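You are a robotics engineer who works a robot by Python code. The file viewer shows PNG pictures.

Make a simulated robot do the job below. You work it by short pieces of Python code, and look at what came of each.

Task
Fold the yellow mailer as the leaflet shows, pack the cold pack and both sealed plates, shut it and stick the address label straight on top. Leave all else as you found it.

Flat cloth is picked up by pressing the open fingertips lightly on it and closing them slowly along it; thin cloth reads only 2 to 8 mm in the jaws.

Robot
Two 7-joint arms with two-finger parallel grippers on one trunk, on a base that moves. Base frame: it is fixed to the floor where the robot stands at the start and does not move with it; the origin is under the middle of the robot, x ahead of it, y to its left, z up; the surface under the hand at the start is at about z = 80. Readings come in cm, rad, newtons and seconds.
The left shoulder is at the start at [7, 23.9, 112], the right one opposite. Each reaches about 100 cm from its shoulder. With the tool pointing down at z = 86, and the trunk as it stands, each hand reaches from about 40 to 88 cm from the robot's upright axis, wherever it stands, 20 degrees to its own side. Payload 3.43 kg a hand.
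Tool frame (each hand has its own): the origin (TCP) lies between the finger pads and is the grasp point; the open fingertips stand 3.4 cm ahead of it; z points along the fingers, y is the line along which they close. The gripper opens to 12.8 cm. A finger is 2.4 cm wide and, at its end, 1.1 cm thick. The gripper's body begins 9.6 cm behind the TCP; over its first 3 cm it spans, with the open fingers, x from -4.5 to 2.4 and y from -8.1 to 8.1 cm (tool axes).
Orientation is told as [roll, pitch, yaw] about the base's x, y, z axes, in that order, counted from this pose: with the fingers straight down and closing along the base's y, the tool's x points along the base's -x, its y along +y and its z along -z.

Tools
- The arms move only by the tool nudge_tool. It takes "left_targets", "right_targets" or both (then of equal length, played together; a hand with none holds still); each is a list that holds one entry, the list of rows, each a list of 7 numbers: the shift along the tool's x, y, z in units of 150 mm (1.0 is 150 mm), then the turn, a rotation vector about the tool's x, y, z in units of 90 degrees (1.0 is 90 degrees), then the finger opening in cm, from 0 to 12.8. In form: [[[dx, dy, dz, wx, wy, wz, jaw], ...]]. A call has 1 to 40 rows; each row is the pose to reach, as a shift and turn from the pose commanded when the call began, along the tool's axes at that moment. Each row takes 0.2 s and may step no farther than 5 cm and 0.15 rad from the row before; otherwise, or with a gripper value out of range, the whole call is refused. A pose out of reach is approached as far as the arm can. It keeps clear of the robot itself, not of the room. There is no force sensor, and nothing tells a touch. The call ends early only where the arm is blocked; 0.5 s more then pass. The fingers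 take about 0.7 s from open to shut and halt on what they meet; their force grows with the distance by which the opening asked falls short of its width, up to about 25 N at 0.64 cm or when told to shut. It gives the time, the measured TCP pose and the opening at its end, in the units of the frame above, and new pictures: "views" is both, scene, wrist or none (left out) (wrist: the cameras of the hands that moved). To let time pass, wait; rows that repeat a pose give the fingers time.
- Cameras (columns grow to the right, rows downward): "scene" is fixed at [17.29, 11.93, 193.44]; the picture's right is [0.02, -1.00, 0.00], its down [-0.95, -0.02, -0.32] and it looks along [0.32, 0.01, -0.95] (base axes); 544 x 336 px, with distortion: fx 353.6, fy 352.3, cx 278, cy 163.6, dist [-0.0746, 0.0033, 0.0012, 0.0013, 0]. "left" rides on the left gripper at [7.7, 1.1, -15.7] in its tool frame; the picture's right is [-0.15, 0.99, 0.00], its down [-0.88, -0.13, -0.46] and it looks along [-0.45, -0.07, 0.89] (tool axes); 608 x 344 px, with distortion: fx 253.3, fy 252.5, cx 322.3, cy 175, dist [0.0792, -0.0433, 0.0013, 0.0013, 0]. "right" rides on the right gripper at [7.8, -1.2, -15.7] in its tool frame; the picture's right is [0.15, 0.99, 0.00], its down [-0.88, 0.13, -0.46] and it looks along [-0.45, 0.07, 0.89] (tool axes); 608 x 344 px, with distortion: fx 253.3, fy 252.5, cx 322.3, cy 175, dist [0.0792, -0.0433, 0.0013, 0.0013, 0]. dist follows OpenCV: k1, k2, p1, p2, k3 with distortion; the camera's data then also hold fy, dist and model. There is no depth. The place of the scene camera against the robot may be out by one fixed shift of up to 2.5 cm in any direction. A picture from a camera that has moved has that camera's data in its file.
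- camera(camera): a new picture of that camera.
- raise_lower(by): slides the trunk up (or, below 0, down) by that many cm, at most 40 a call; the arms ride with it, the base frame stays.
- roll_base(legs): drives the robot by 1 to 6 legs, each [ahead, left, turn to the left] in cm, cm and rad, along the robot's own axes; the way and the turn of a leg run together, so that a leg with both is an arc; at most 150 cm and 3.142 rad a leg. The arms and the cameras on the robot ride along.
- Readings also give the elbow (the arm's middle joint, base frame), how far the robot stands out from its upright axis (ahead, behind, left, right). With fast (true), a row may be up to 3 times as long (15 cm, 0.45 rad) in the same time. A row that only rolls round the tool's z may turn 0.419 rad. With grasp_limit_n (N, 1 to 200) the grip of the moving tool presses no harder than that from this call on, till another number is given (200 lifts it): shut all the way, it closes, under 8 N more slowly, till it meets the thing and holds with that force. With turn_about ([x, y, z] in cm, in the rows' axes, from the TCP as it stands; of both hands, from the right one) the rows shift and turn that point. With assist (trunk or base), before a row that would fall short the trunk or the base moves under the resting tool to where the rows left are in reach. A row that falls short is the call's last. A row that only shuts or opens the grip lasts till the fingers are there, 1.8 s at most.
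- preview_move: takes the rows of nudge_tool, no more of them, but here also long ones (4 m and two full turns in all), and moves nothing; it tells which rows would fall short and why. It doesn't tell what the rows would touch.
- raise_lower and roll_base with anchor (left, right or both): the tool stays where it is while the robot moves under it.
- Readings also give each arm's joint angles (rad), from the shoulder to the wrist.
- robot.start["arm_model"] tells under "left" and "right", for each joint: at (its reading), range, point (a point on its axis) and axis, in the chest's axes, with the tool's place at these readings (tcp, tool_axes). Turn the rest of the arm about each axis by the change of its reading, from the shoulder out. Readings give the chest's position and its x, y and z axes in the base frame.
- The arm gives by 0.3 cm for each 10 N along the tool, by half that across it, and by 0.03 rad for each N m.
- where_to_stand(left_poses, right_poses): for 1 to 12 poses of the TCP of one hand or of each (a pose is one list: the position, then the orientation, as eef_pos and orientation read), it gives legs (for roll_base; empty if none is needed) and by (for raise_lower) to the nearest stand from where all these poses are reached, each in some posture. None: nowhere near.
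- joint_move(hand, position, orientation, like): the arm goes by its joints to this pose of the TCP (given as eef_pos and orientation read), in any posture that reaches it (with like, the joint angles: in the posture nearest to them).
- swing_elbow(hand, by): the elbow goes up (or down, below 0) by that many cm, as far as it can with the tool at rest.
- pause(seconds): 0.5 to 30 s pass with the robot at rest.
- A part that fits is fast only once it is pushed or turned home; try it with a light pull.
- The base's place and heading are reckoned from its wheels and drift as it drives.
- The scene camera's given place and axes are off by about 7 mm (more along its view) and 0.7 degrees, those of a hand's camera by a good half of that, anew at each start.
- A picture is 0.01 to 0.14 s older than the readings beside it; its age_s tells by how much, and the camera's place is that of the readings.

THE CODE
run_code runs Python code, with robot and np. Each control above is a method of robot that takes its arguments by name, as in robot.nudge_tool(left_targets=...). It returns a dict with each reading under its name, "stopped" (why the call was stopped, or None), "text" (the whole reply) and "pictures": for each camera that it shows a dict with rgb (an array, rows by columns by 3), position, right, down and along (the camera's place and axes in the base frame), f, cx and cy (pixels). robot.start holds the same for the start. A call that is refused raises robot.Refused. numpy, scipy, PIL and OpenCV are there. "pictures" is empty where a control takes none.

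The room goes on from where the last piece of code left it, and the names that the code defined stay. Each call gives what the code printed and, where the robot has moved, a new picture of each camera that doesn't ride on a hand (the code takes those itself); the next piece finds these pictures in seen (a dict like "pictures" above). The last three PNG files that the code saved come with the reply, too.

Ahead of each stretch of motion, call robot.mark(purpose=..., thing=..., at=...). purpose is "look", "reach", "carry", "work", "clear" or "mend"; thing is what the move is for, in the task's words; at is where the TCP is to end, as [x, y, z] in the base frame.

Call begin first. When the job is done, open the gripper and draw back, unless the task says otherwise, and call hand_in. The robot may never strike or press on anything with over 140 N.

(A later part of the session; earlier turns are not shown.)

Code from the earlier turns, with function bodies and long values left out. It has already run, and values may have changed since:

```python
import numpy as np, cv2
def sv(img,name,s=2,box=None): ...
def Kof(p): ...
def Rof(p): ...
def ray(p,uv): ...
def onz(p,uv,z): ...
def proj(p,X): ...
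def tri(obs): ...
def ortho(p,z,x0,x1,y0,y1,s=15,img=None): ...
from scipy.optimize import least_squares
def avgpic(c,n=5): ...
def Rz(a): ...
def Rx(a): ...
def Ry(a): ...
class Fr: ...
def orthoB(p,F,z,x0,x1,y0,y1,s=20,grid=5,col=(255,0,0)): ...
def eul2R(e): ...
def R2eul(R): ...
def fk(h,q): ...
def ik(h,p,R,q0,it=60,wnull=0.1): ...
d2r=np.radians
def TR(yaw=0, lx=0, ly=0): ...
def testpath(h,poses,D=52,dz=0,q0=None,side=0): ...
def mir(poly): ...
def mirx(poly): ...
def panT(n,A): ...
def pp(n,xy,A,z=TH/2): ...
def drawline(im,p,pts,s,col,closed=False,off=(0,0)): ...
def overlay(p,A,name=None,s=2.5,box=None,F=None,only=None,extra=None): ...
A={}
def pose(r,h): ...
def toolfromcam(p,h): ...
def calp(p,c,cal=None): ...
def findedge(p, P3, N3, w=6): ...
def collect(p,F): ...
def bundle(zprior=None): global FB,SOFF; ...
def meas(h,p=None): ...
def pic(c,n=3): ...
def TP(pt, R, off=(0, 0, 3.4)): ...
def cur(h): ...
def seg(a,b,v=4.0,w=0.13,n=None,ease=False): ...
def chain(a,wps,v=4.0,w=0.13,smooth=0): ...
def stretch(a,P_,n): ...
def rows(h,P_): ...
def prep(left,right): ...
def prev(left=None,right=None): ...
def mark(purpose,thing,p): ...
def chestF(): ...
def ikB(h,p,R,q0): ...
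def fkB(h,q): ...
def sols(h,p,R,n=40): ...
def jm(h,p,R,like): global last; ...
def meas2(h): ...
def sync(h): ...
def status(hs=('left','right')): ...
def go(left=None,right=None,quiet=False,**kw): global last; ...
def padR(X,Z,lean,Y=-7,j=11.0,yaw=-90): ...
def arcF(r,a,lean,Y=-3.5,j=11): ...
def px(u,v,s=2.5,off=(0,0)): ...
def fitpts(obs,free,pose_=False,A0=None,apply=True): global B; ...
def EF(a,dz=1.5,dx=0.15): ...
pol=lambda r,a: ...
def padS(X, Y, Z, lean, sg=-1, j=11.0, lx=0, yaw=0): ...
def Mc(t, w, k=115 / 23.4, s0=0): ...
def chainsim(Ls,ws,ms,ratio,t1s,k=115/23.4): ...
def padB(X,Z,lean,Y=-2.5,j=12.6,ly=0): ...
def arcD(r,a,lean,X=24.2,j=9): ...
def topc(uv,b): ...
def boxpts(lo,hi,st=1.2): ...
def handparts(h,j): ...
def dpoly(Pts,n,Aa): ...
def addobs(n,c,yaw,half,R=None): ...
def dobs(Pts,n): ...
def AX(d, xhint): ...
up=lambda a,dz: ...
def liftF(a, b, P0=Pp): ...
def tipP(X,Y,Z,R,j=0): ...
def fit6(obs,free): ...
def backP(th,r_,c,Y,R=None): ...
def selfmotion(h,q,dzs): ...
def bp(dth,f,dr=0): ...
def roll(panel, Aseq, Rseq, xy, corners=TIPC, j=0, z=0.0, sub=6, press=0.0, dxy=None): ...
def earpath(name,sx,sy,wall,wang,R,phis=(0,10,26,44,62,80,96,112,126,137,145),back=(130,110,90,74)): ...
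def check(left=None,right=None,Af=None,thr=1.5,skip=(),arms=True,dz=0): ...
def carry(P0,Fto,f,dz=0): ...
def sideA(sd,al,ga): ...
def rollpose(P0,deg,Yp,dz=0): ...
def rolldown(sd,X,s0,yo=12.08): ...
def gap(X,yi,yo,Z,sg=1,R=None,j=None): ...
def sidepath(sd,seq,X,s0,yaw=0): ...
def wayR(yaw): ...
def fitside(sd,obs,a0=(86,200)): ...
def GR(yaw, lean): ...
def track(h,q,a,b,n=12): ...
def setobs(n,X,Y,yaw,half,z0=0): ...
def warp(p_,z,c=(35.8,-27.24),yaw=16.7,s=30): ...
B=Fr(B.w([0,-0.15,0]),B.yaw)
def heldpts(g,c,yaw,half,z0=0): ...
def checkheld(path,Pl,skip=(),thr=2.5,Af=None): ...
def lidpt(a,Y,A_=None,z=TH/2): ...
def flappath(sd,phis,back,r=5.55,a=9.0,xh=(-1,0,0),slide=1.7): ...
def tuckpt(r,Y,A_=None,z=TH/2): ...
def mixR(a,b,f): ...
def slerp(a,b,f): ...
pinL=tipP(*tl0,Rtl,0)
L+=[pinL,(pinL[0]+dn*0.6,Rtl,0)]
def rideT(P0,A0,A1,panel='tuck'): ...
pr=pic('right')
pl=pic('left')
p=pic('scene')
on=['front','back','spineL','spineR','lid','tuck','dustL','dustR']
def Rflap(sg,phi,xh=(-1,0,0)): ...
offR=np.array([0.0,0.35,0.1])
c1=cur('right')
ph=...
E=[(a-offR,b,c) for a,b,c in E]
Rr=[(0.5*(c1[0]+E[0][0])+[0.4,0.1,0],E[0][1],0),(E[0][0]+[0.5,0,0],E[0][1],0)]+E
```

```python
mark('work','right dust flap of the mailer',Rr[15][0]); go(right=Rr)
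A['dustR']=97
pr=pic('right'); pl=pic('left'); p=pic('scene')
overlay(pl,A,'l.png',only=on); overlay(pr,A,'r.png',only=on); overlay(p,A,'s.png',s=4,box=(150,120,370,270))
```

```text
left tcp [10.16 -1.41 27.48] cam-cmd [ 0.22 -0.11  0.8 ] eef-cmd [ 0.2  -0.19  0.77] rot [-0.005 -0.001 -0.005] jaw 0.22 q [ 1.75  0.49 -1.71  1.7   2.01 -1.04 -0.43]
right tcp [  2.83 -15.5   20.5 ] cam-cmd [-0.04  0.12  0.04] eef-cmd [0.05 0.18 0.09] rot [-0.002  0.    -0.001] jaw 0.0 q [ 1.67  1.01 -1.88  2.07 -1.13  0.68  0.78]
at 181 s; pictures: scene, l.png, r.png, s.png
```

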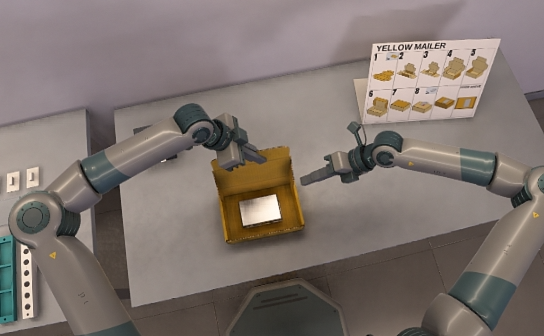

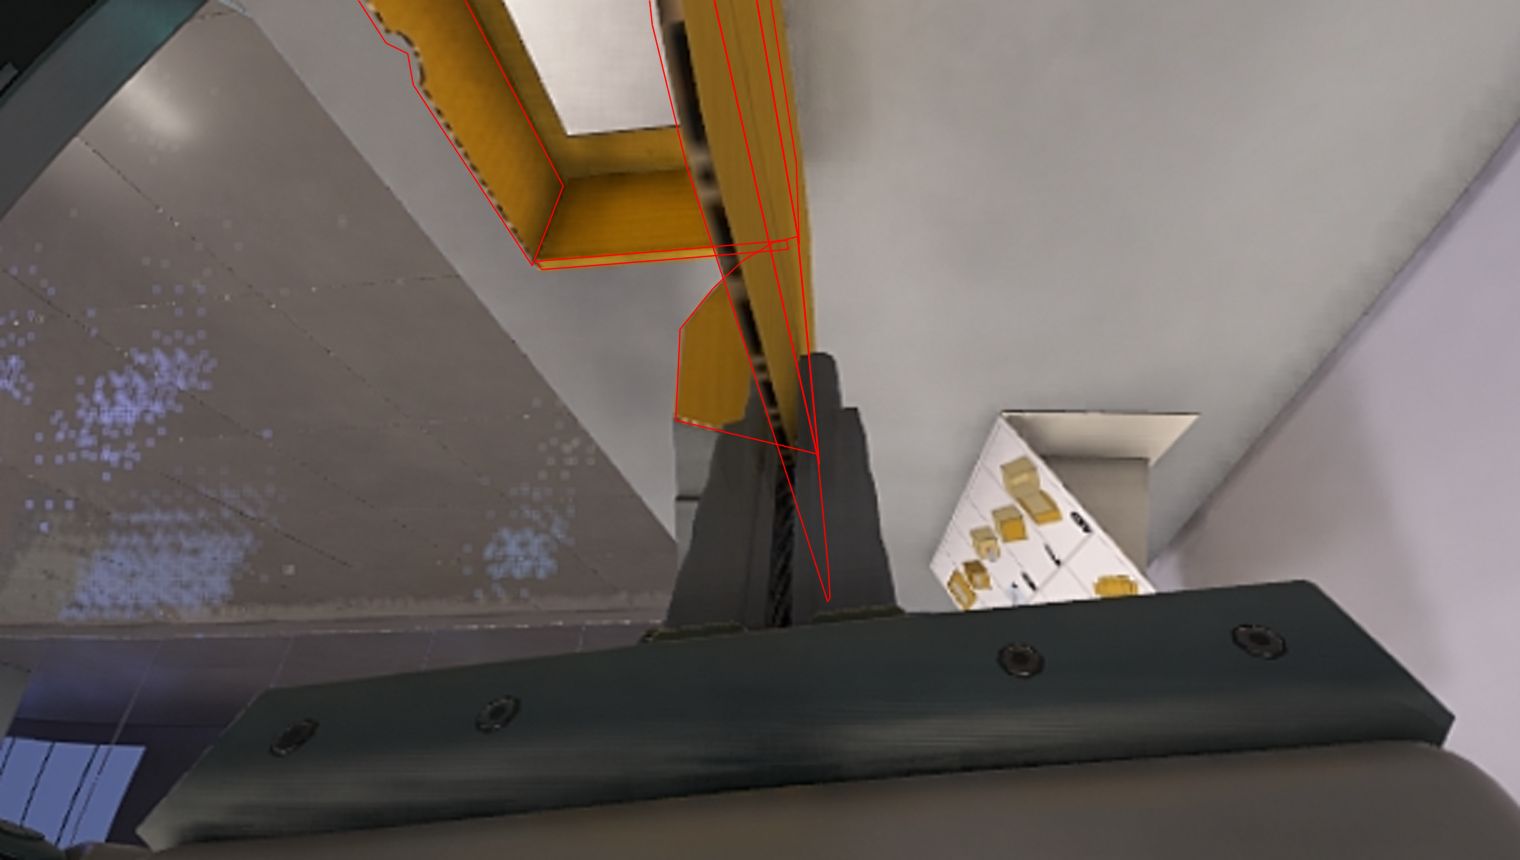

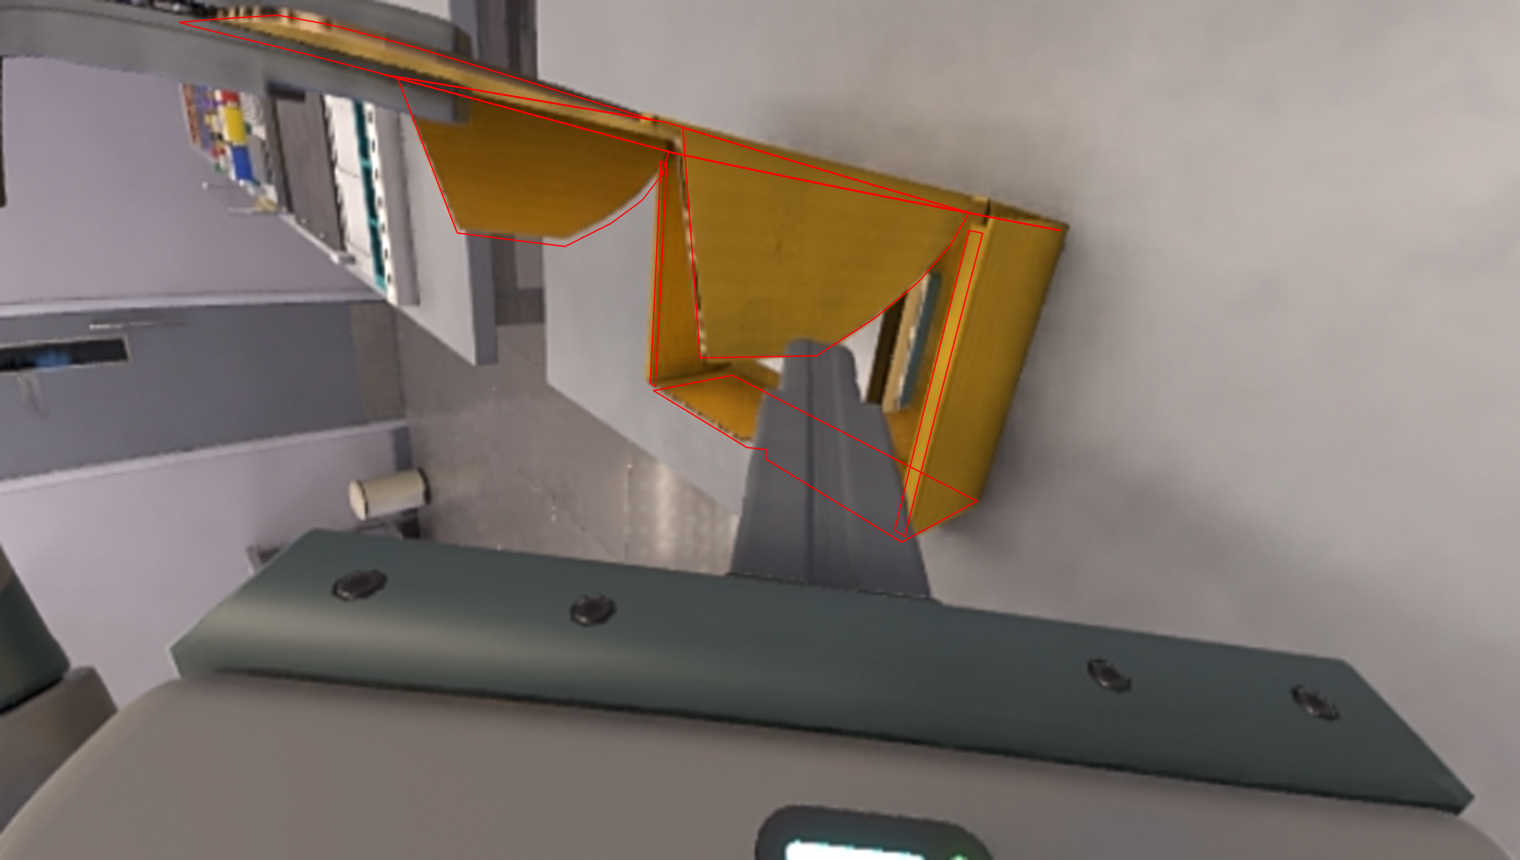

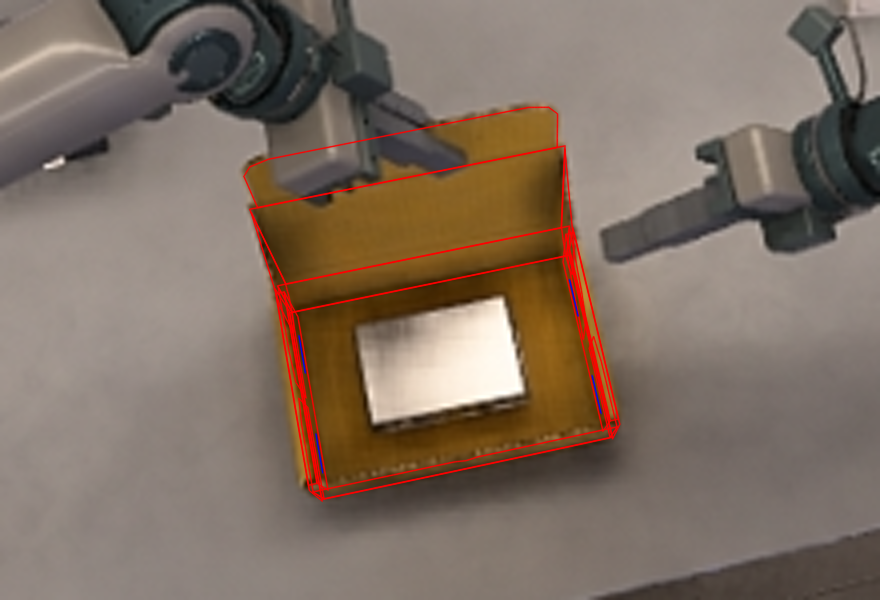

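```python
obs=[(pr,'dustR',(27.72,-17.45),px(703,359)),(pr,'dustL',(27.72,17.45),px(458,231)),(pr,'dustL',(22.05,17.45),px(565,237)),(pr,'back',(15.27,-11.8),px(987,205)),(pr,'sideR',(7.94,-11.95),px(1067,226)),(pr,'sideR',(-7.94,-11.95),px(978,500)),(pr,'front',(-15.27,11.68),px(653,384)),
(pr,'lid',(30.55,-11.03),px(655,120)),
(pl,'dustR',(27.72,-17.45),px(677,419)),(pl,'dustR',(22.05,-17.45),px(681,329)),(pl,'front',(-15.27,-11.68),px(538,261)),(pl,'front',(-14.36,0),px(410,44)),
(p,'sideL',(-7.94,19.52),px(303,483,4,(150,120))),(p,'sideR',(-7.94,-19.52),px(617,421,4,(150,120)))]
fitpts(obs,['dustL','dustR','back','lid','front'],True)
x,R=meas2('left'); x=B.b(x); R=B.R.T@R
tp_=x+R@[0,0,3.4]; print('tip',tp_,'jaw axis',R[:,1],'tuck dir',np.degrees(np.arctan2(R[0,1],R[2,1])))
Rp_,t_=panT('tuck',A); print('in tuck coords',(tp_-t_)@Rp_, 'hinge',tuckpt(0,0))
overlay(pr,A,'r.png',only=on); overlay(p,A,'s.png',s=4,box=(150,120,370,270))
```

```text
{'dustL': np.float64(96.09), 'dustR': np.float64(94.23), 'back': np.float64(85.97), 'lid': np.float64(0.17), 'front': np.float64(89.22), 'dx': np.float64(0.27), 'dy': np.float64(0.22), 'dyaw': np.float64(-0.25)} res [ 0.7 -0.6 -0.1 -0.8  0.   1.3 -0.5  0.4 -2.1 -1.3 -1.  -0.3 -0.6 -0.4
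  2.2  0.6 -0.2 -0.1  1.  -0.5 -1.   0.1  0.7  0.8  0.4  0.9 -0.4  0.2]
tip [ 9.63062825 -3.32826152 24.5449419 ] jaw axis [ 9.95865633e-01 -4.89626262e-04 -9.08372266e-02] tuck dir 95.21177457079587
in tuck coords [ 3.22810200e+01 -3.32826152e+00 -1.47761627e-02] hinge [ 9.35967286  0.         22.82554555]
at 181 s; pictures: r.png, s.png
```

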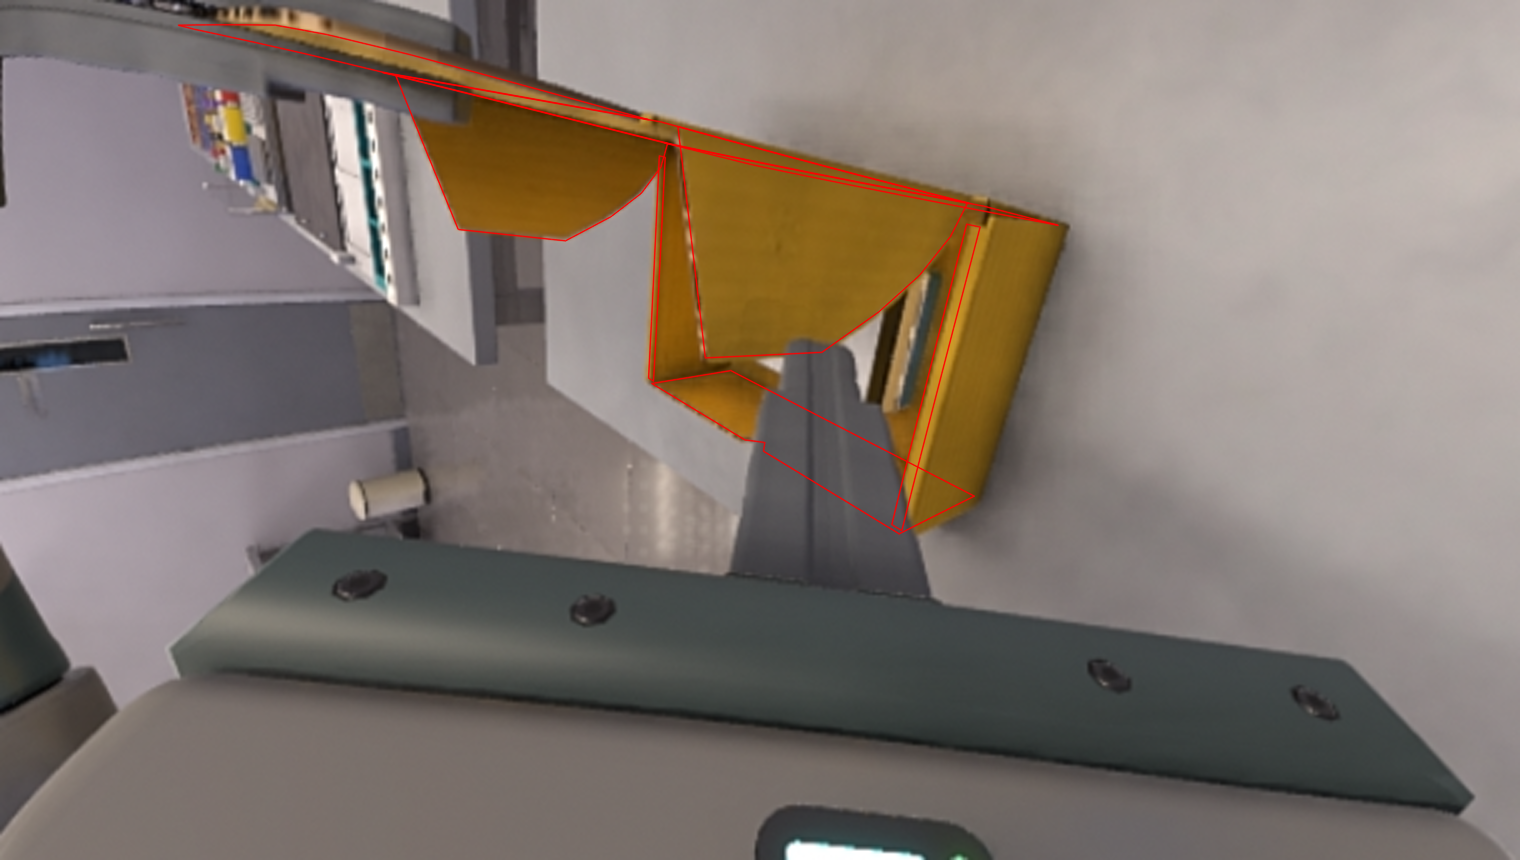

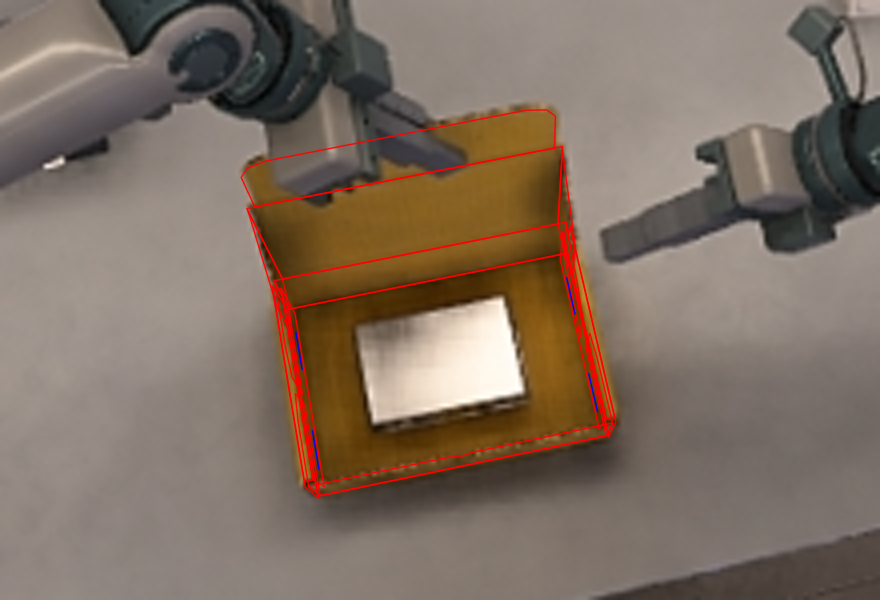

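```python
act=(x,R,0); c0=cur('left'); c1=cur('right'); hg=np.array([9.47,0,22.83]); dn=lidpt(0,0)-lidpt(1,0)
base_off=c0[0]-x-dn*0.62; print(base_off)
def tuckride(f,press,j=0):
    Rr_=Ry(d2r(-f)); return (Rr_@(x-hg)+hg+base_off+dn*press,Rr_@c0[1],j)
fs=[5,13,21.4,29.8,38.2,46.6,55,63.4,71.8,80.2,88.6,97,103,105.5,99,90.6,82.2,73.8,66]
prs=list(np.interp(fs[:14],[0,60],[0.62,0.32]))+[0.3,0.25,0.2,0.1,0.0]
L=[tuckride(f,pz) for f,pz in zip(fs,prs)]
rel=tuckride(64,0,3.2); dd=-rel[1][:,2]
A1=dict(A,tuck=63+1.2)
def RB(ang,lean=12): return Ry(d2r(90-ang))@GR(-90,-lean)
RB0=RB(112); jB=7.0
fsg=-np.sign(RB0[0,1]); print('front finger sign',fsg)
def frontP(pt,R_,j): return (TP(pt,R_,(0,fsg*j/2,3.4)),R_,j)
nT=-panT('tuck',A1)[0][:,2]
hov=tuckpt(5.0,0.0,A1,0)+nT*2.2
L+=[rel]+chain(rel,[(rel[0]+dd*7.4,rel[1],3.2,3.7),frontP(tuckpt(8.6,1.5,A1,0)+nT*2.4,slerp(rel[1],RB0,0.55),5.0),frontP(hov,RB0,jB)],v=3.5,w=0.14,smooth=1)
Rbk=AX((0.27,-0.78,0.56),(1,0,0))
Rr=chain(c1,[tipP(4.5,-18,16.5,slerp(c1[1],Rbk,0.25)),tipP(12,-17.5,12,slerp(c1[1],Rbk,0.8)),tipP(12.3,-8,7.8,Rbk),tipP(10.9,-0.8,6.3,Rbk)],v=3.0,smooth=1)
Rr=[c1]*4+Rr
print(len(L),len(Rr))
for p_,R_,j_ in L[17:]: print(np.round(p_+R_@[0,fsg*j_/2,3.4],1),np.round(-R_[:,2],2),round(j_,1))
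check(left=L,right=Rr,Af=lambda i:{'tuck':fs[i]-1.2 if i<len(fs) else 63},thr=2.0); prev(left=L,right=Rr)
```

```text
[-0.17057874  0.13742262 -0.16992323]
front finger sign -1.0
28 17
[ 7.7 -3.2 23.2] [-0.81  0.5   0.31] 0
[ 7.8 -3.2 23.5] [-0.76  0.5   0.42] 0
[ 7.  -3.2 22.2] [-0.74  0.5   0.45] 3.2
[ 4.3 -1.3 23.8] [-0.74  0.5   0.45] 3.2
[ 2.4  0.1 25.4] [-0.73  0.49  0.47] 3.2
[ 2.1  0.8 26.7] [-0.7   0.45  0.55] 3.8
[ 2.7  1.2 27.9] [-0.65  0.4   0.65] 4.4
[ 3.3  1.3 28.7] [-0.58  0.35  0.74] 5.0
[ 4.2  1.  28.5] [-0.51  0.3   0.8 ] 5.7
[ 5.2  0.5 27.9] [-0.44  0.25  0.86] 6.3
[ 6.2  0.  27.3] [-0.37  0.21  0.91] 7.0
28 rows: left/f-/lid 0.3@0; left/f-/tuck -0.1@0; left/f+/lid 0.3@0; left/f+/tuck -0.1@10; right/f-/back 1.4@16; right/f-/lid 1.4@16; right/f-/dustR 1.9@0; right/f+/back 1.4@16; right/f+/lid 1.7@16; right/body/lid 0.8@16; right/body/tuck 1.8@18; right/body/dustR 1.1@16; hands 5.5@16; left/IK -6.2@21
left q end [ 1.82  0.46 -1.61  2.03  1.42 -1.33  0.01] min [ 1.24  0.46 -2.09  1.79 -0.87 -1.49 -0.37] max [ 1.84  0.62 -1.59  2.49  1.91 -0.81  0.4 ]
right q end [ 1.29  0.52 -1.7   1.31 -0.69  0.99  0.19] min [ 1.29  0.52 -1.86  1.28 -1.13  0.69  0.11] max [ 1.65  1.04 -1.69  2.06 -0.66  1.15  0.78]
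28 rows; left hand would fall short: row 21, 22, 23 (row 21: joint 4 at its end (1 is at the shoulder); short by 0.6 cm and 0.0 rad; another posture of the arm reaches the last pose; with assist the robot looks for a place from which the rows are in reach)
at 181 s; pictures: scene
```

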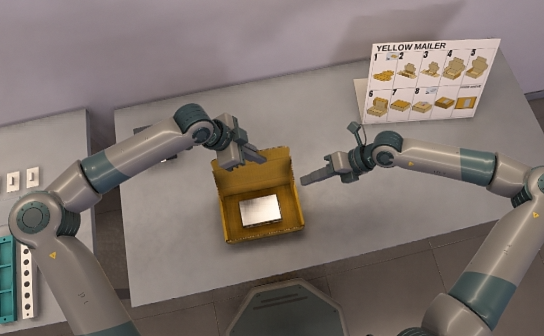

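```python
L=[tuckride(f,pz) for f,pz in zip(fs,prs)]+[rel]
ang0=180-np.degrees(np.arcsin(nT[0]))*0-0; ang0=A1['back']+A1['lid']+A1['tuck']; print(ang0)
for r_,n_,de,ln,j_,Y_ in ((3.8,-1.8,5,25,4,-2.8),(6.0,-1.6,11,20,4.4,-2.2),(8.2,-0.9,17,16,5,-1.6),(8.7,1.0,24,13,5.7,-1.0),(7.7,2.4,30,12,6.4,-0.5),(6.3,2.6,34.5,12,7,-0.2),(5.0,2.0,ang0-112,12,7,0)):
    L.append(frontP(tuckpt(r_,Y_,A1)+nT*n_,RB(ang0-de,ln),j_))
Rbk=AX((0.37,-0.76,0.54),(1,0,0))
Rr=chain(c1,[tipP(4.5,-18,16.5,slerp(c1[1],Rbk,0.25)),tipP(12.5,-17.5,12,slerp(c1[1],Rbk,0.8)),tipP(12.8,-8,7.8,Rbk),tipP(10.7,-0.8,6.3,Rbk)],v=3.0,smooth=1)
Rr=[c1]*5+Rr
check(left=L,right=Rr,Af=lambda i:{'tuck':fs[i]-1.2 if i<len(fs) else 63},thr=2.0); prev(left=L,right=Rr)
check(left=L[20:],Af=lambda i:{'tuck':63},thr=2.0,arms=False,skip=('right',))
check(left=L[20:],Af=lambda i:{'tuck':69},thr=2.0,arms=False,skip=('right',))
```

```text
150.34604955176047
27 rows: left/f-/lid 0.3@0; left/f-/tuck -0.1@0; left/f+/lid 0.3@0; left/f+/tuck -0.1@10; right/f-/back 1.2@17; right/f-/lid 1.2@17; right/f-/dustR 1.9@0; right/f+/back 1.3@17; right/f+/lid 1.6@17; hands 6.5@17
left q end [ 1.74  0.46 -1.51  2.04  1.38 -1.42 -0.  ] min [ 1.24  0.41 -2.09  1.79 -0.87 -1.57 -0.37] max [ 1.84  0.56 -1.5   2.47  1.91 -0.81  0.4 ]
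right q end [ 1.29  0.46 -1.7   1.18 -0.64  1.15  0.13] min [ 1.29  0.46 -1.86  1.11 -1.13  0.69  0.06] max [ 1.65  1.03 -1.69  2.06 -0.61  1.29  0.78]
27 rows; every row is in reach
7 rows: left/f-/tuck 0.8@6; left/f+/tuck 1.9@0; hands 9.7@0
7 rows: left/f-/tuck 0.7@1; hands 9.7@0
at 181 s; pictures: scene
```

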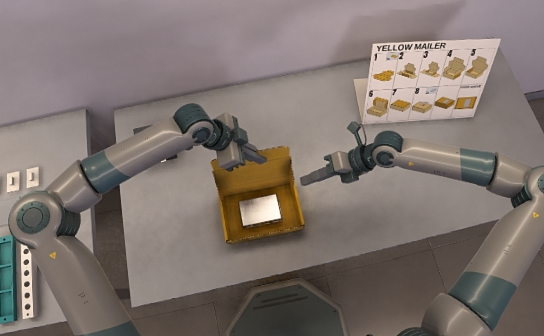

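```python
mark('work','tuck flap of the mailer',L[13][0]); go(left=L,right=Rr)
A['tuck']=63
pr=pic('right'); pl=pic('left'); p=pic('scene')
overlay(pl,A,'l.png',only=on); overlay(pr,A,'r.png',only=on); overlay(p,A,'s.png',s=4,box=(150,120,370,270))
```

```text
left tcp [ 8.14  0.56 31.56] cam-cmd [ 0.13 -0.15  0.12] eef-cmd [ 0.23 -0.11  0.14] rot [-0.004  0.005 -0.002] jaw 6.98 q [ 1.85  0.45 -1.62  2.04  1.44 -1.32  0.02]
right tcp [12.11 -3.29  8.06] cam-cmd [ 0.16  0.09 -0.07] eef-cmd [ 0.29  0.12 -0.24] rot [-0.005 -0.001 -0.001] jaw 0.0 q [ 1.31  0.46 -1.72  1.2  -0.63  1.13  0.13]
at 188 s; pictures: scene, l.png, r.png, s.png
```

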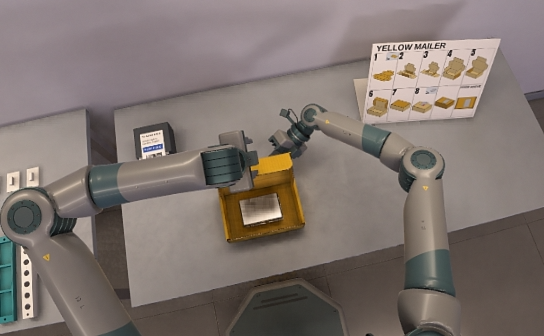

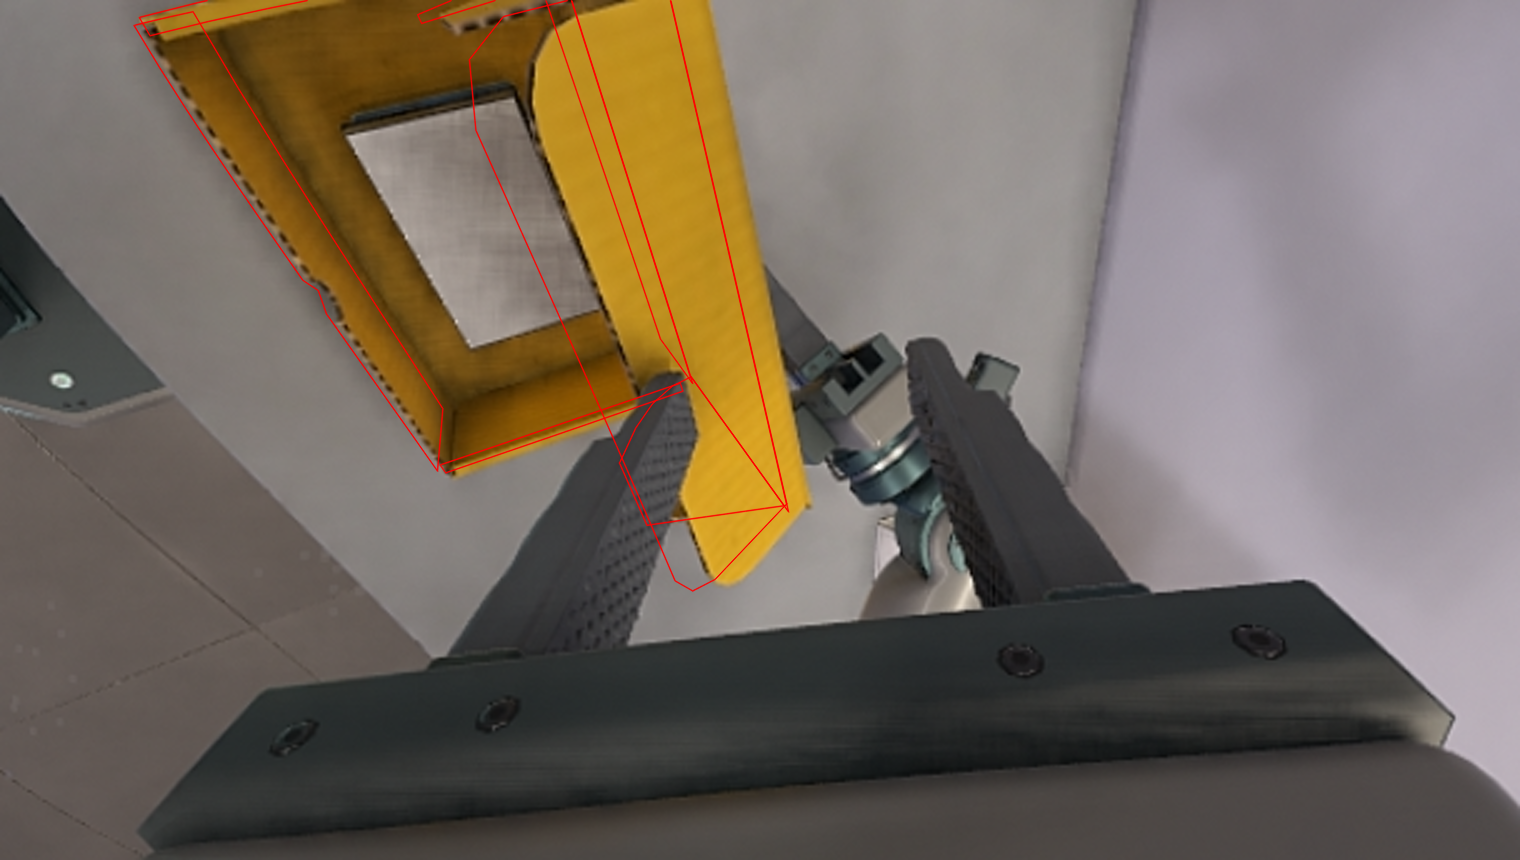

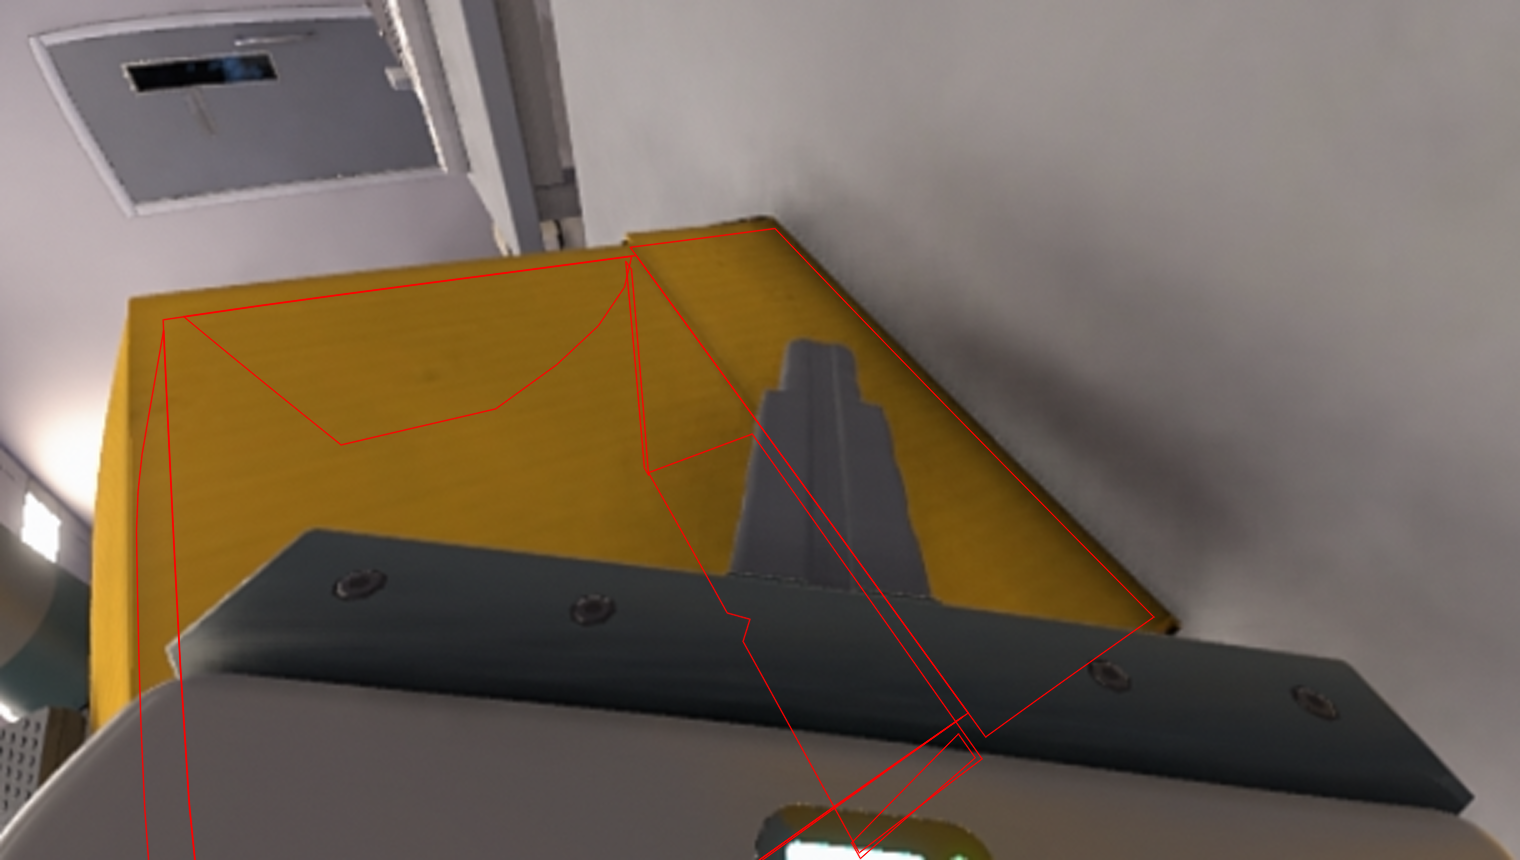

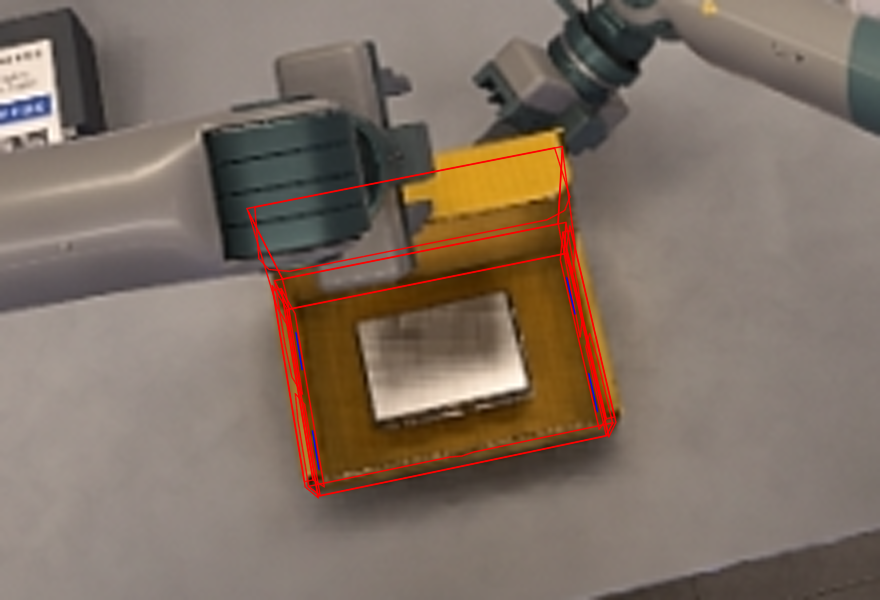

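```python
obs=[(pl,'lid',(30.55,-11.03),px(808,507)),(pl,'tuck',(37.02,-9.81),px(728,585)),(pl,'tuck',(37.02,9.81),px(546,33)),(pl,'front',(-15.27,11.68),px(147,32)),(pl,'front',(-15.27,-11.68),px(444,470)),(pl,'front',(-14.36,0),px(333,298)),(pl,'dustL',(27.72,17.45),px(452,28)),
(pr,'lid',(30.55,11.03),px(133,301)),(pr,'back',(15.27,11.68),px(629,239)),(pr,'sideL',(7.94,11.95),px(772,218)),(pr,'sideR',(7.94,-11.95),px(1176,627)),
(p,'lid',(30.55,-11.03),px(562,130,4,(150,120))),(p,'sideL',(-7.94,19.52),px(306,481,4,(150,120))),(p,'sideR',(-7.94,-19.52),px(619,417,4,(150,120)))]
fitpts(obs,['dustL','back','lid','tuck','front'],True)
overlay(pl,A,'l.png',only=on)
for h in ('left','right'):
    x,R=meas2(h); x=B.b(x); R=B.R.T@R; print(h,'offset',np.round(x-cur(h)[0],2),'tip',np.round(x+R@[0,0,3.4],2))
```

```text
{'dustL': np.float64(96.93), 'back': np.float64(85.79), 'lid': np.float64(-1.99), 'tuck': np.float64(56.91), 'front': np.float64(89.4), 'dx': np.float64(0.39), 'dy': np.float64(-0.1), 'dyaw': np.float64(0.18)} res [-0.3 -1.4  2.3  1.3 -1.1  7.8 -0.5 -2.5  0.8 -0.3 -1.9 -3.2  2.5 -1.4
  5.1 -2.8  0.4  0.4  0.4 -0.  -2.4 -3.9 -0.6  0.5 -0.1  0.1 -0.8 -0.3]
left offset [ 0.17 -0.14  0.13] tip [ 9.01 -0.08 28.47]
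right offset [ 0.2   0.1  -0.13] tip [10.52 -0.64  6.15]
at 188 s; pictures: l.png
```

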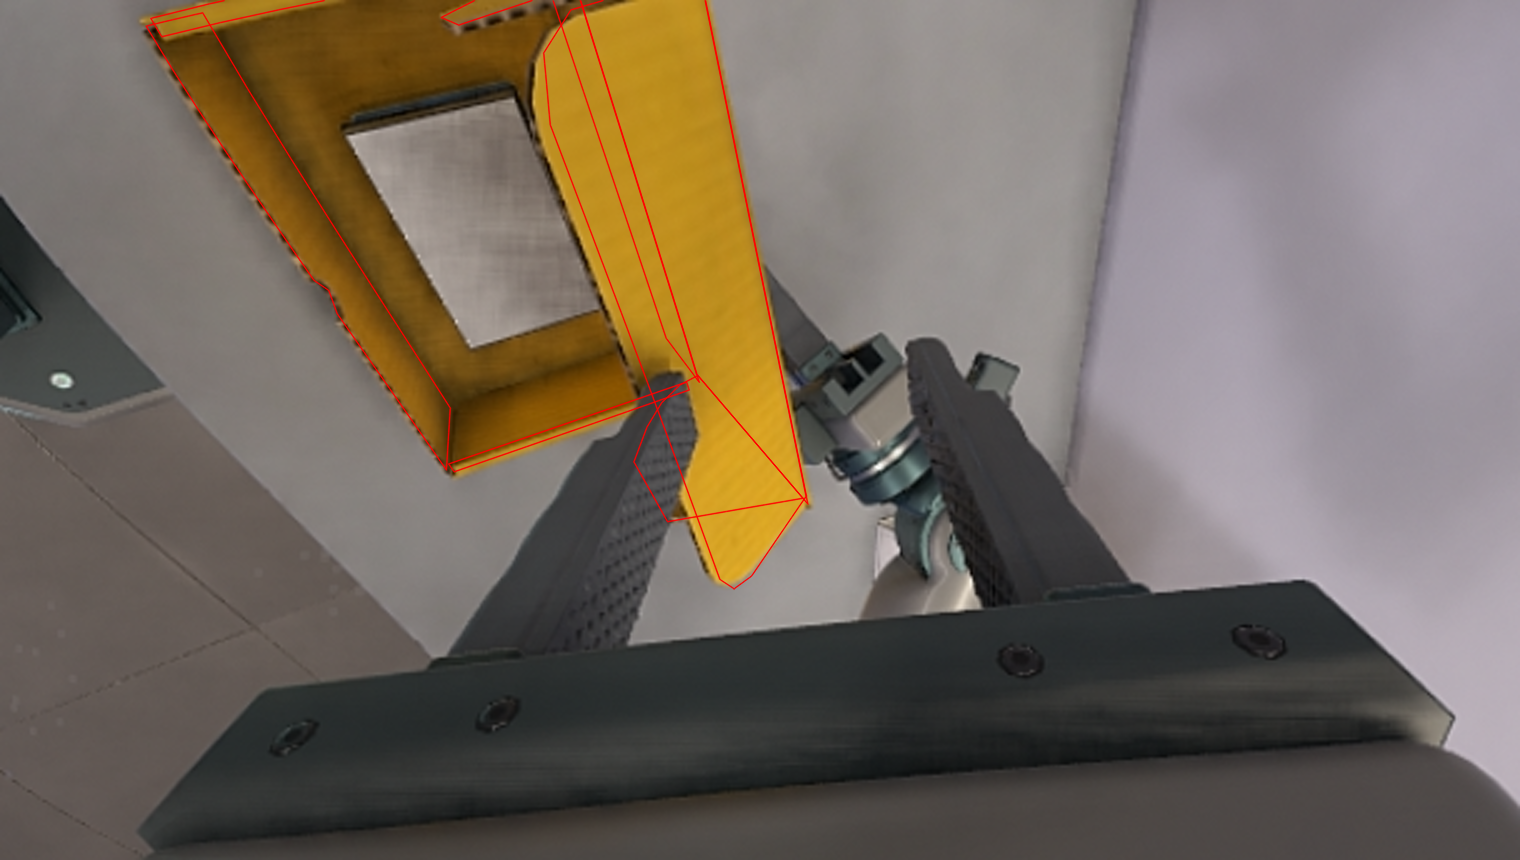

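```python
def fitmix(obs,lines,free,pose_=True,apply=True):
    global B
    A0=dict(A); v0=np.array([A0.get(n,0) for n in free]+[0,0,0],float)
    def un(v):
        a=dict(A0); a.update(dict(zip(free,v))); return a,(Fr(B.w([v[-3],v[-2],0]),B.yaw+d2r(v[-1])) if pose_ else B)
    def res(v):
        a,F=un(v); r_=[proj(p_,F.w(pp(n_,xy,a)))-np.array(uv) for p_,n_,xy,uv in obs]
        for p_,n_,xa,xb,z_,uv in lines:
            U=proj(p_,F.w(pp(n_,np.linspace(xa,xb,40),a,z_))); k=min(np.argmin(np.linalg.norm(U-uv,axis=1)),38); t=U[k+1]-U[k]; t/=np.linalg.norm(t)
            d_=np.array(uv)-U[k]; r_.append([t[0]*d_[1]-t[1]*d_[0]])
        return np.concatenate(r_+[0.003*(v-v0)])
    s=least_squares(res,v0,loss='soft_l1'); a,F=un(s.x); print(dict(zip(free+['dx','dy','dyaw'],np.round(s.x,2).tolist())),'res',np.round(s.fun[:-len(v0)],1))
    if apply: A.update(a); B=F
obs2=[o_ for o_ in obs if o_[1]!='tuck']
ln=[(pl,'tuck',(37.58,-8.5),(37.58,8.5),0.14,px(*uv)) for uv in ((556,180),(598,295),(634,385),(693,535))]+[(pl,'tuck',(30.5473,-10.4),(30.5473,10.4),0.0,px(*uv)) for uv in ((712,10),(764,262),(799,455))]
ln+=[(p,'tuck',(37.58,-8.5),(37.58,8.5),0.14,px(*uv,4,(150,120))) for uv in ((440,219),(530,200))]
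fitmix(obs2,ln,['dustL','back','lid','tuck','front'])
overlay(pl,A,'l.png',only=on); overlay(p,A,'s.png',s=8,box=(200,135,320,255),only=on)
```

```text
{'dustL': 95.25, 'back': 84.74, 'lid': -0.36, 'tuck': 61.05, 'front': 88.66, 'dx': 0.01, 'dy': -0.23, 'dyaw': -0.13} res [-0.2  0.2  0.3  0.1  0.7  1.  -1.5 -1.5  3.1 -0.5  4.9 -0.9  1.3  0.3
  1.5  0.8  0.3 -1.   0.4  0.4  0.6 -0.1 -0.1 -0.4  0.4 -0.7 -0.4  0.3
  0.4  1.2 -0.1  0.3  0.5]
at 188 s; pictures: l.png, s.png
```

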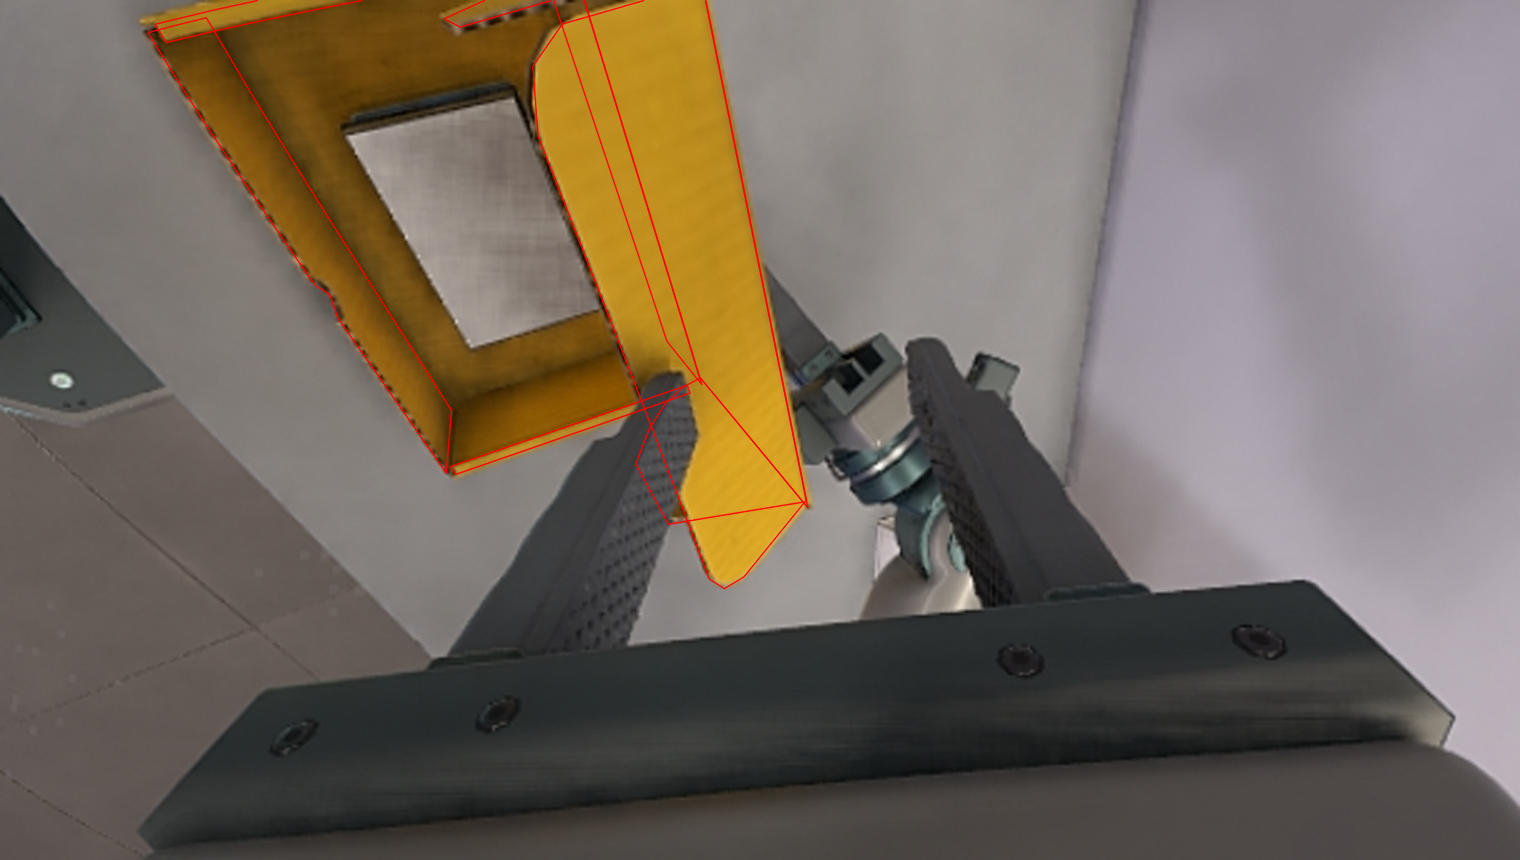

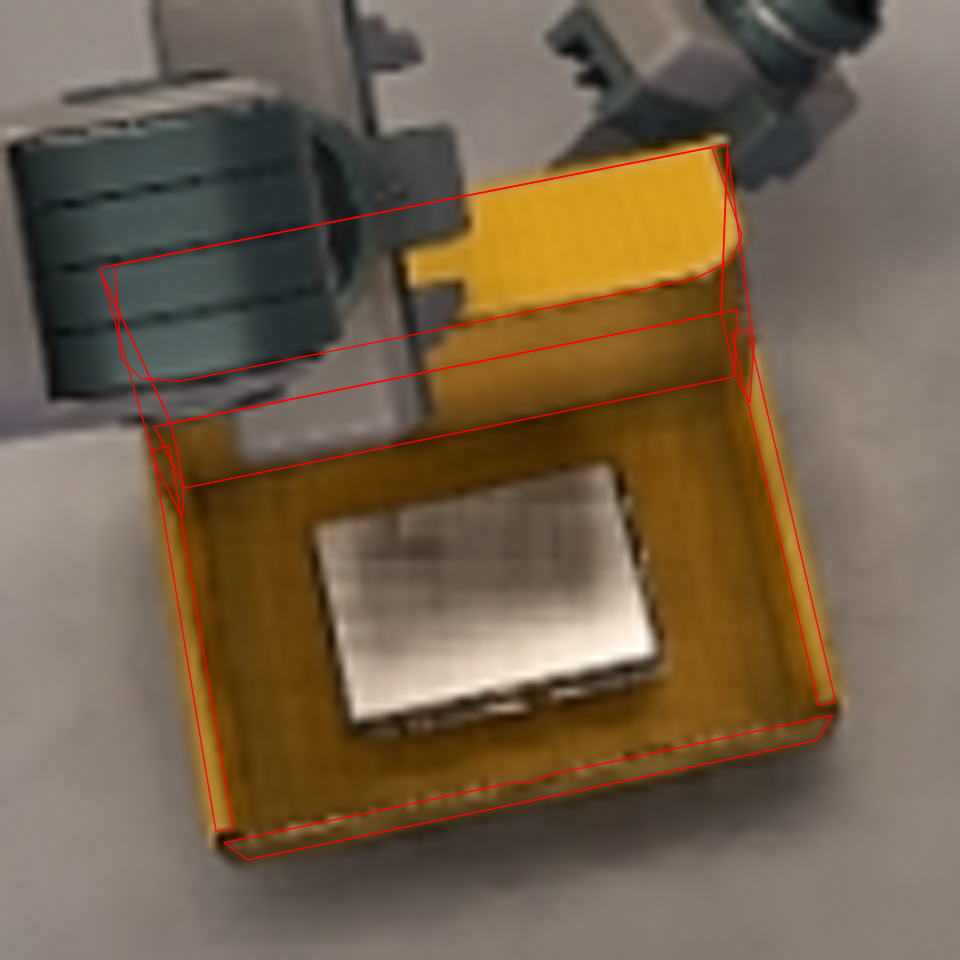

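```python
offL=np.array([0.17,-0.14,0.13]); offR=np.array([0.2,0.1,-0.13])
A['back']=85.0
CF=[np.array([sx*1.08,fsg*y_,3.37]) for sx in (-1,1) for y_ in (0.97,0.05)]
def closepath(seq,r0=5.45,Y=-1.0,lean=10):
    As=[{'lid':a,'tuck':b} for a,b,c,d in seq]; Rs=[RB(c,lean) for a,b,c,d in seq]
    P_=roll('tuck',As,Rs,(30.5473+r0,Y),corners=CF); out=[]
    for (p_,R_,_),(a,b,c,j),Aa in zip(P_,seq,As):
        n_=-panT('tuck',dict(A,**Aa))[0][:,2]; pre=0.4*np.clip((b-61)/43,0,1.1)
        out.append((p_-R_@[0,fsg*j/2,0]-n_*pre-offL,R_,j))
    return out,As
seqC=[(-0.4,61,112,7),(3,64,112,7),(9,67,111,7),(16,69.5,111,7),(24,72,110,7),(32,76,109,7),(40,81,108,7),(47,86.5,107,7),(53,92.5,107,7),(58,98.5,107,7),(61.5,102.5,107,7),(63,104,107,7)]
LC,AsC=closepath(seqC)
c0=cur('left'); c1=cur('right')
L=[(0.5*(c0[0]+LC[0][0]),slerp(c0[1],LC[0][1],0.5),7)]+LC
bk=roll('back',[{'back':85.0}],[Rbk],(7.81+6.5,0.0),press=0.1)[0]; bk=(bk[0]-offR,Rbk,0)
Rr=seg(c1,bk,n=2); print(np.round(bk[0]-c1[0],2))
for (p_,R_,j_),Aa in zip(LC,AsC):
    a_=dict(A,**Aa); print(Aa,np.round(p_+offL+R_@[0,fsg*j_/2,3.4],2),np.round(p_+offL+R_@[0,-fsg*j_/2,3.4],2),'T',np.round(tuckpt(7.03,0,a_,0),2))
check(left=L,right=Rr,Af=lambda i:AsC[max(i-1,0)],thr=2.0); prev(left=L,right=Rr)
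```

```text
tuck end contact [35.1 -1. ]
back end contact [14.3  0. ]
[-1.09  0.17 -0.58]
{'lid': -0.4, 'tuck': 61} [ 6.32 -2.07 26.49] [12.81 -2.07 29.11] T [ 4.18  0.   26.87]
{'lid': 3, 'tuck': 64} [ 5.07 -2.07 26.01] [11.56 -2.07 28.63] T [ 2.85  0.   26.26]
{'lid': 9, 'tuck': 67} [ 3.12 -2.07 25.16] [ 9.65 -2.07 27.67] T [ 0.79  0.   25.23]
{'lid': 16, 'tuck': 69.5} [ 1.03 -2.07 24.02] [ 7.56 -2.07 26.53] T [-1.37  0.   23.87]
{'lid': 24, 'tuck': 72} [-1.11 -2.07 22.44] [ 5.47 -2.07 24.83] T [-3.54  0.   22.04]
{'lid': 32, 'tuck': 76} [-2.92 -2.07 20.43] [ 3.7  -2.07 22.7 ] T [-5.36  0.   19.74]
{'lid': 40, 'tuck': 81} [-4.35 -2.07 18.23] [ 2.3  -2.07 20.39] T [-6.68  0.   17.13]
{'lid': 47, 'tuck': 86.5} [-5.24 -2.07 16.2 ] [ 1.45 -2.07 18.24] T [-7.35  0.   14.66]
{'lid': 53, 'tuck': 92.5} [-5.65 -2.07 14.37] [ 1.04 -2.07 16.42] T [-7.47  0.   12.46]
{'lid': 58, 'tuck': 98.5} [-5.72 -2.07 12.85] [ 0.98 -2.07 14.9 ] T [-7.22  0.   10.66]
{'lid': 61.5, 'tuck': 102.5} [-5.67 -2.07 11.85] [ 1.02 -2.07 13.9 ] T [-6.93  0.    9.49]
{'lid': 63, 'tuck': 104} [-5.64 -2.07 11.45] [ 1.05 -2.07 13.49] T [-6.8   0.    9.03]
13 rows: left/f-/tuck -0.1@4; left/f+/lid 0.6@12; right/f-/back -0.1@1; right/f-/lid 0.1@5; right/f+/back -0.1@1; right/f+/lid 0.5@5; right/body/lid 0.1@1; right/body/tuck 1.9@1; right/body/dustR 0.6@1; hands 8.0@6
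left q end [ 1.62  0.34 -1.81  2.27  1.11 -1.33  0.43] min [ 1.62  0.34 -1.81  1.99  1.11 -1.35  0.04] max [ 1.84  0.42 -1.64  2.28  1.42 -1.32  0.43]
right q end [ 1.29  0.47 -1.71  1.23 -0.64  1.11  0.14] min [ 1.29  0.47 -1.72  1.21 -0.64  1.11  0.13] max [ 1.3   0.47 -1.71  1.23 -0.63  1.12  0.14]
13 rows; every row is in reach
at 188 s; pictures: scene
```

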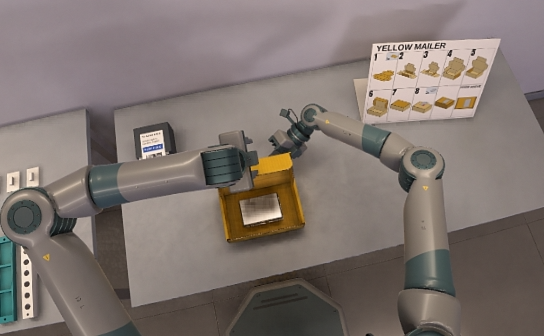

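```python
Rr=[c1]*2+seg(c1,bk,n=3)
check(left=L,right=Rr,Af=lambda i:AsC[max(i-1,0)],thr=1.5,arms=False)
mark('work','lid of the mailer',L[-1][0]); go(left=L,right=Rr)
A.update(AsC[-1])
pr=pic('right'); pl=pic('left'); p=pic('scene')
overlay(pl,A,'l.png',only=on); overlay(pr,A,'r.png',only=on); overlay(p,A,'s.png',s=8,box=(200,145,320,265),only=on)
```

```text
13 rows: left/f-/tuck -0.1@4; left/f+/lid 0.6@12; right/f-/back -0.1@4; right/f-/lid 0.1@5; right/f+/back -0.1@4; right/f+/lid 0.5@5; right/body/lid 1.1@0; hands 8.0@6
left tcp [-3.53 -1.47 15.81] cam-cmd [-0.08 -0.13  0.27] eef-cmd [-0.17 -0.17  0.31] rot [-0.001  0.012 -0.005] jaw 7.04 q [ 1.63  0.33 -1.81  2.27  1.13 -1.32  0.43]
right tcp [10.45 -2.94  7.42] cam-cmd [-0.01 -0.06 -0.14] eef-cmd [ 0.21 -0.01 -0.09] rot [-0.006 -0.002 -0.005] jaw 0.0 q [ 1.29  0.48 -1.72  1.24 -0.64  1.1   0.14]
at 191 s; pictures: scene, l.png, r.png, s.png
```

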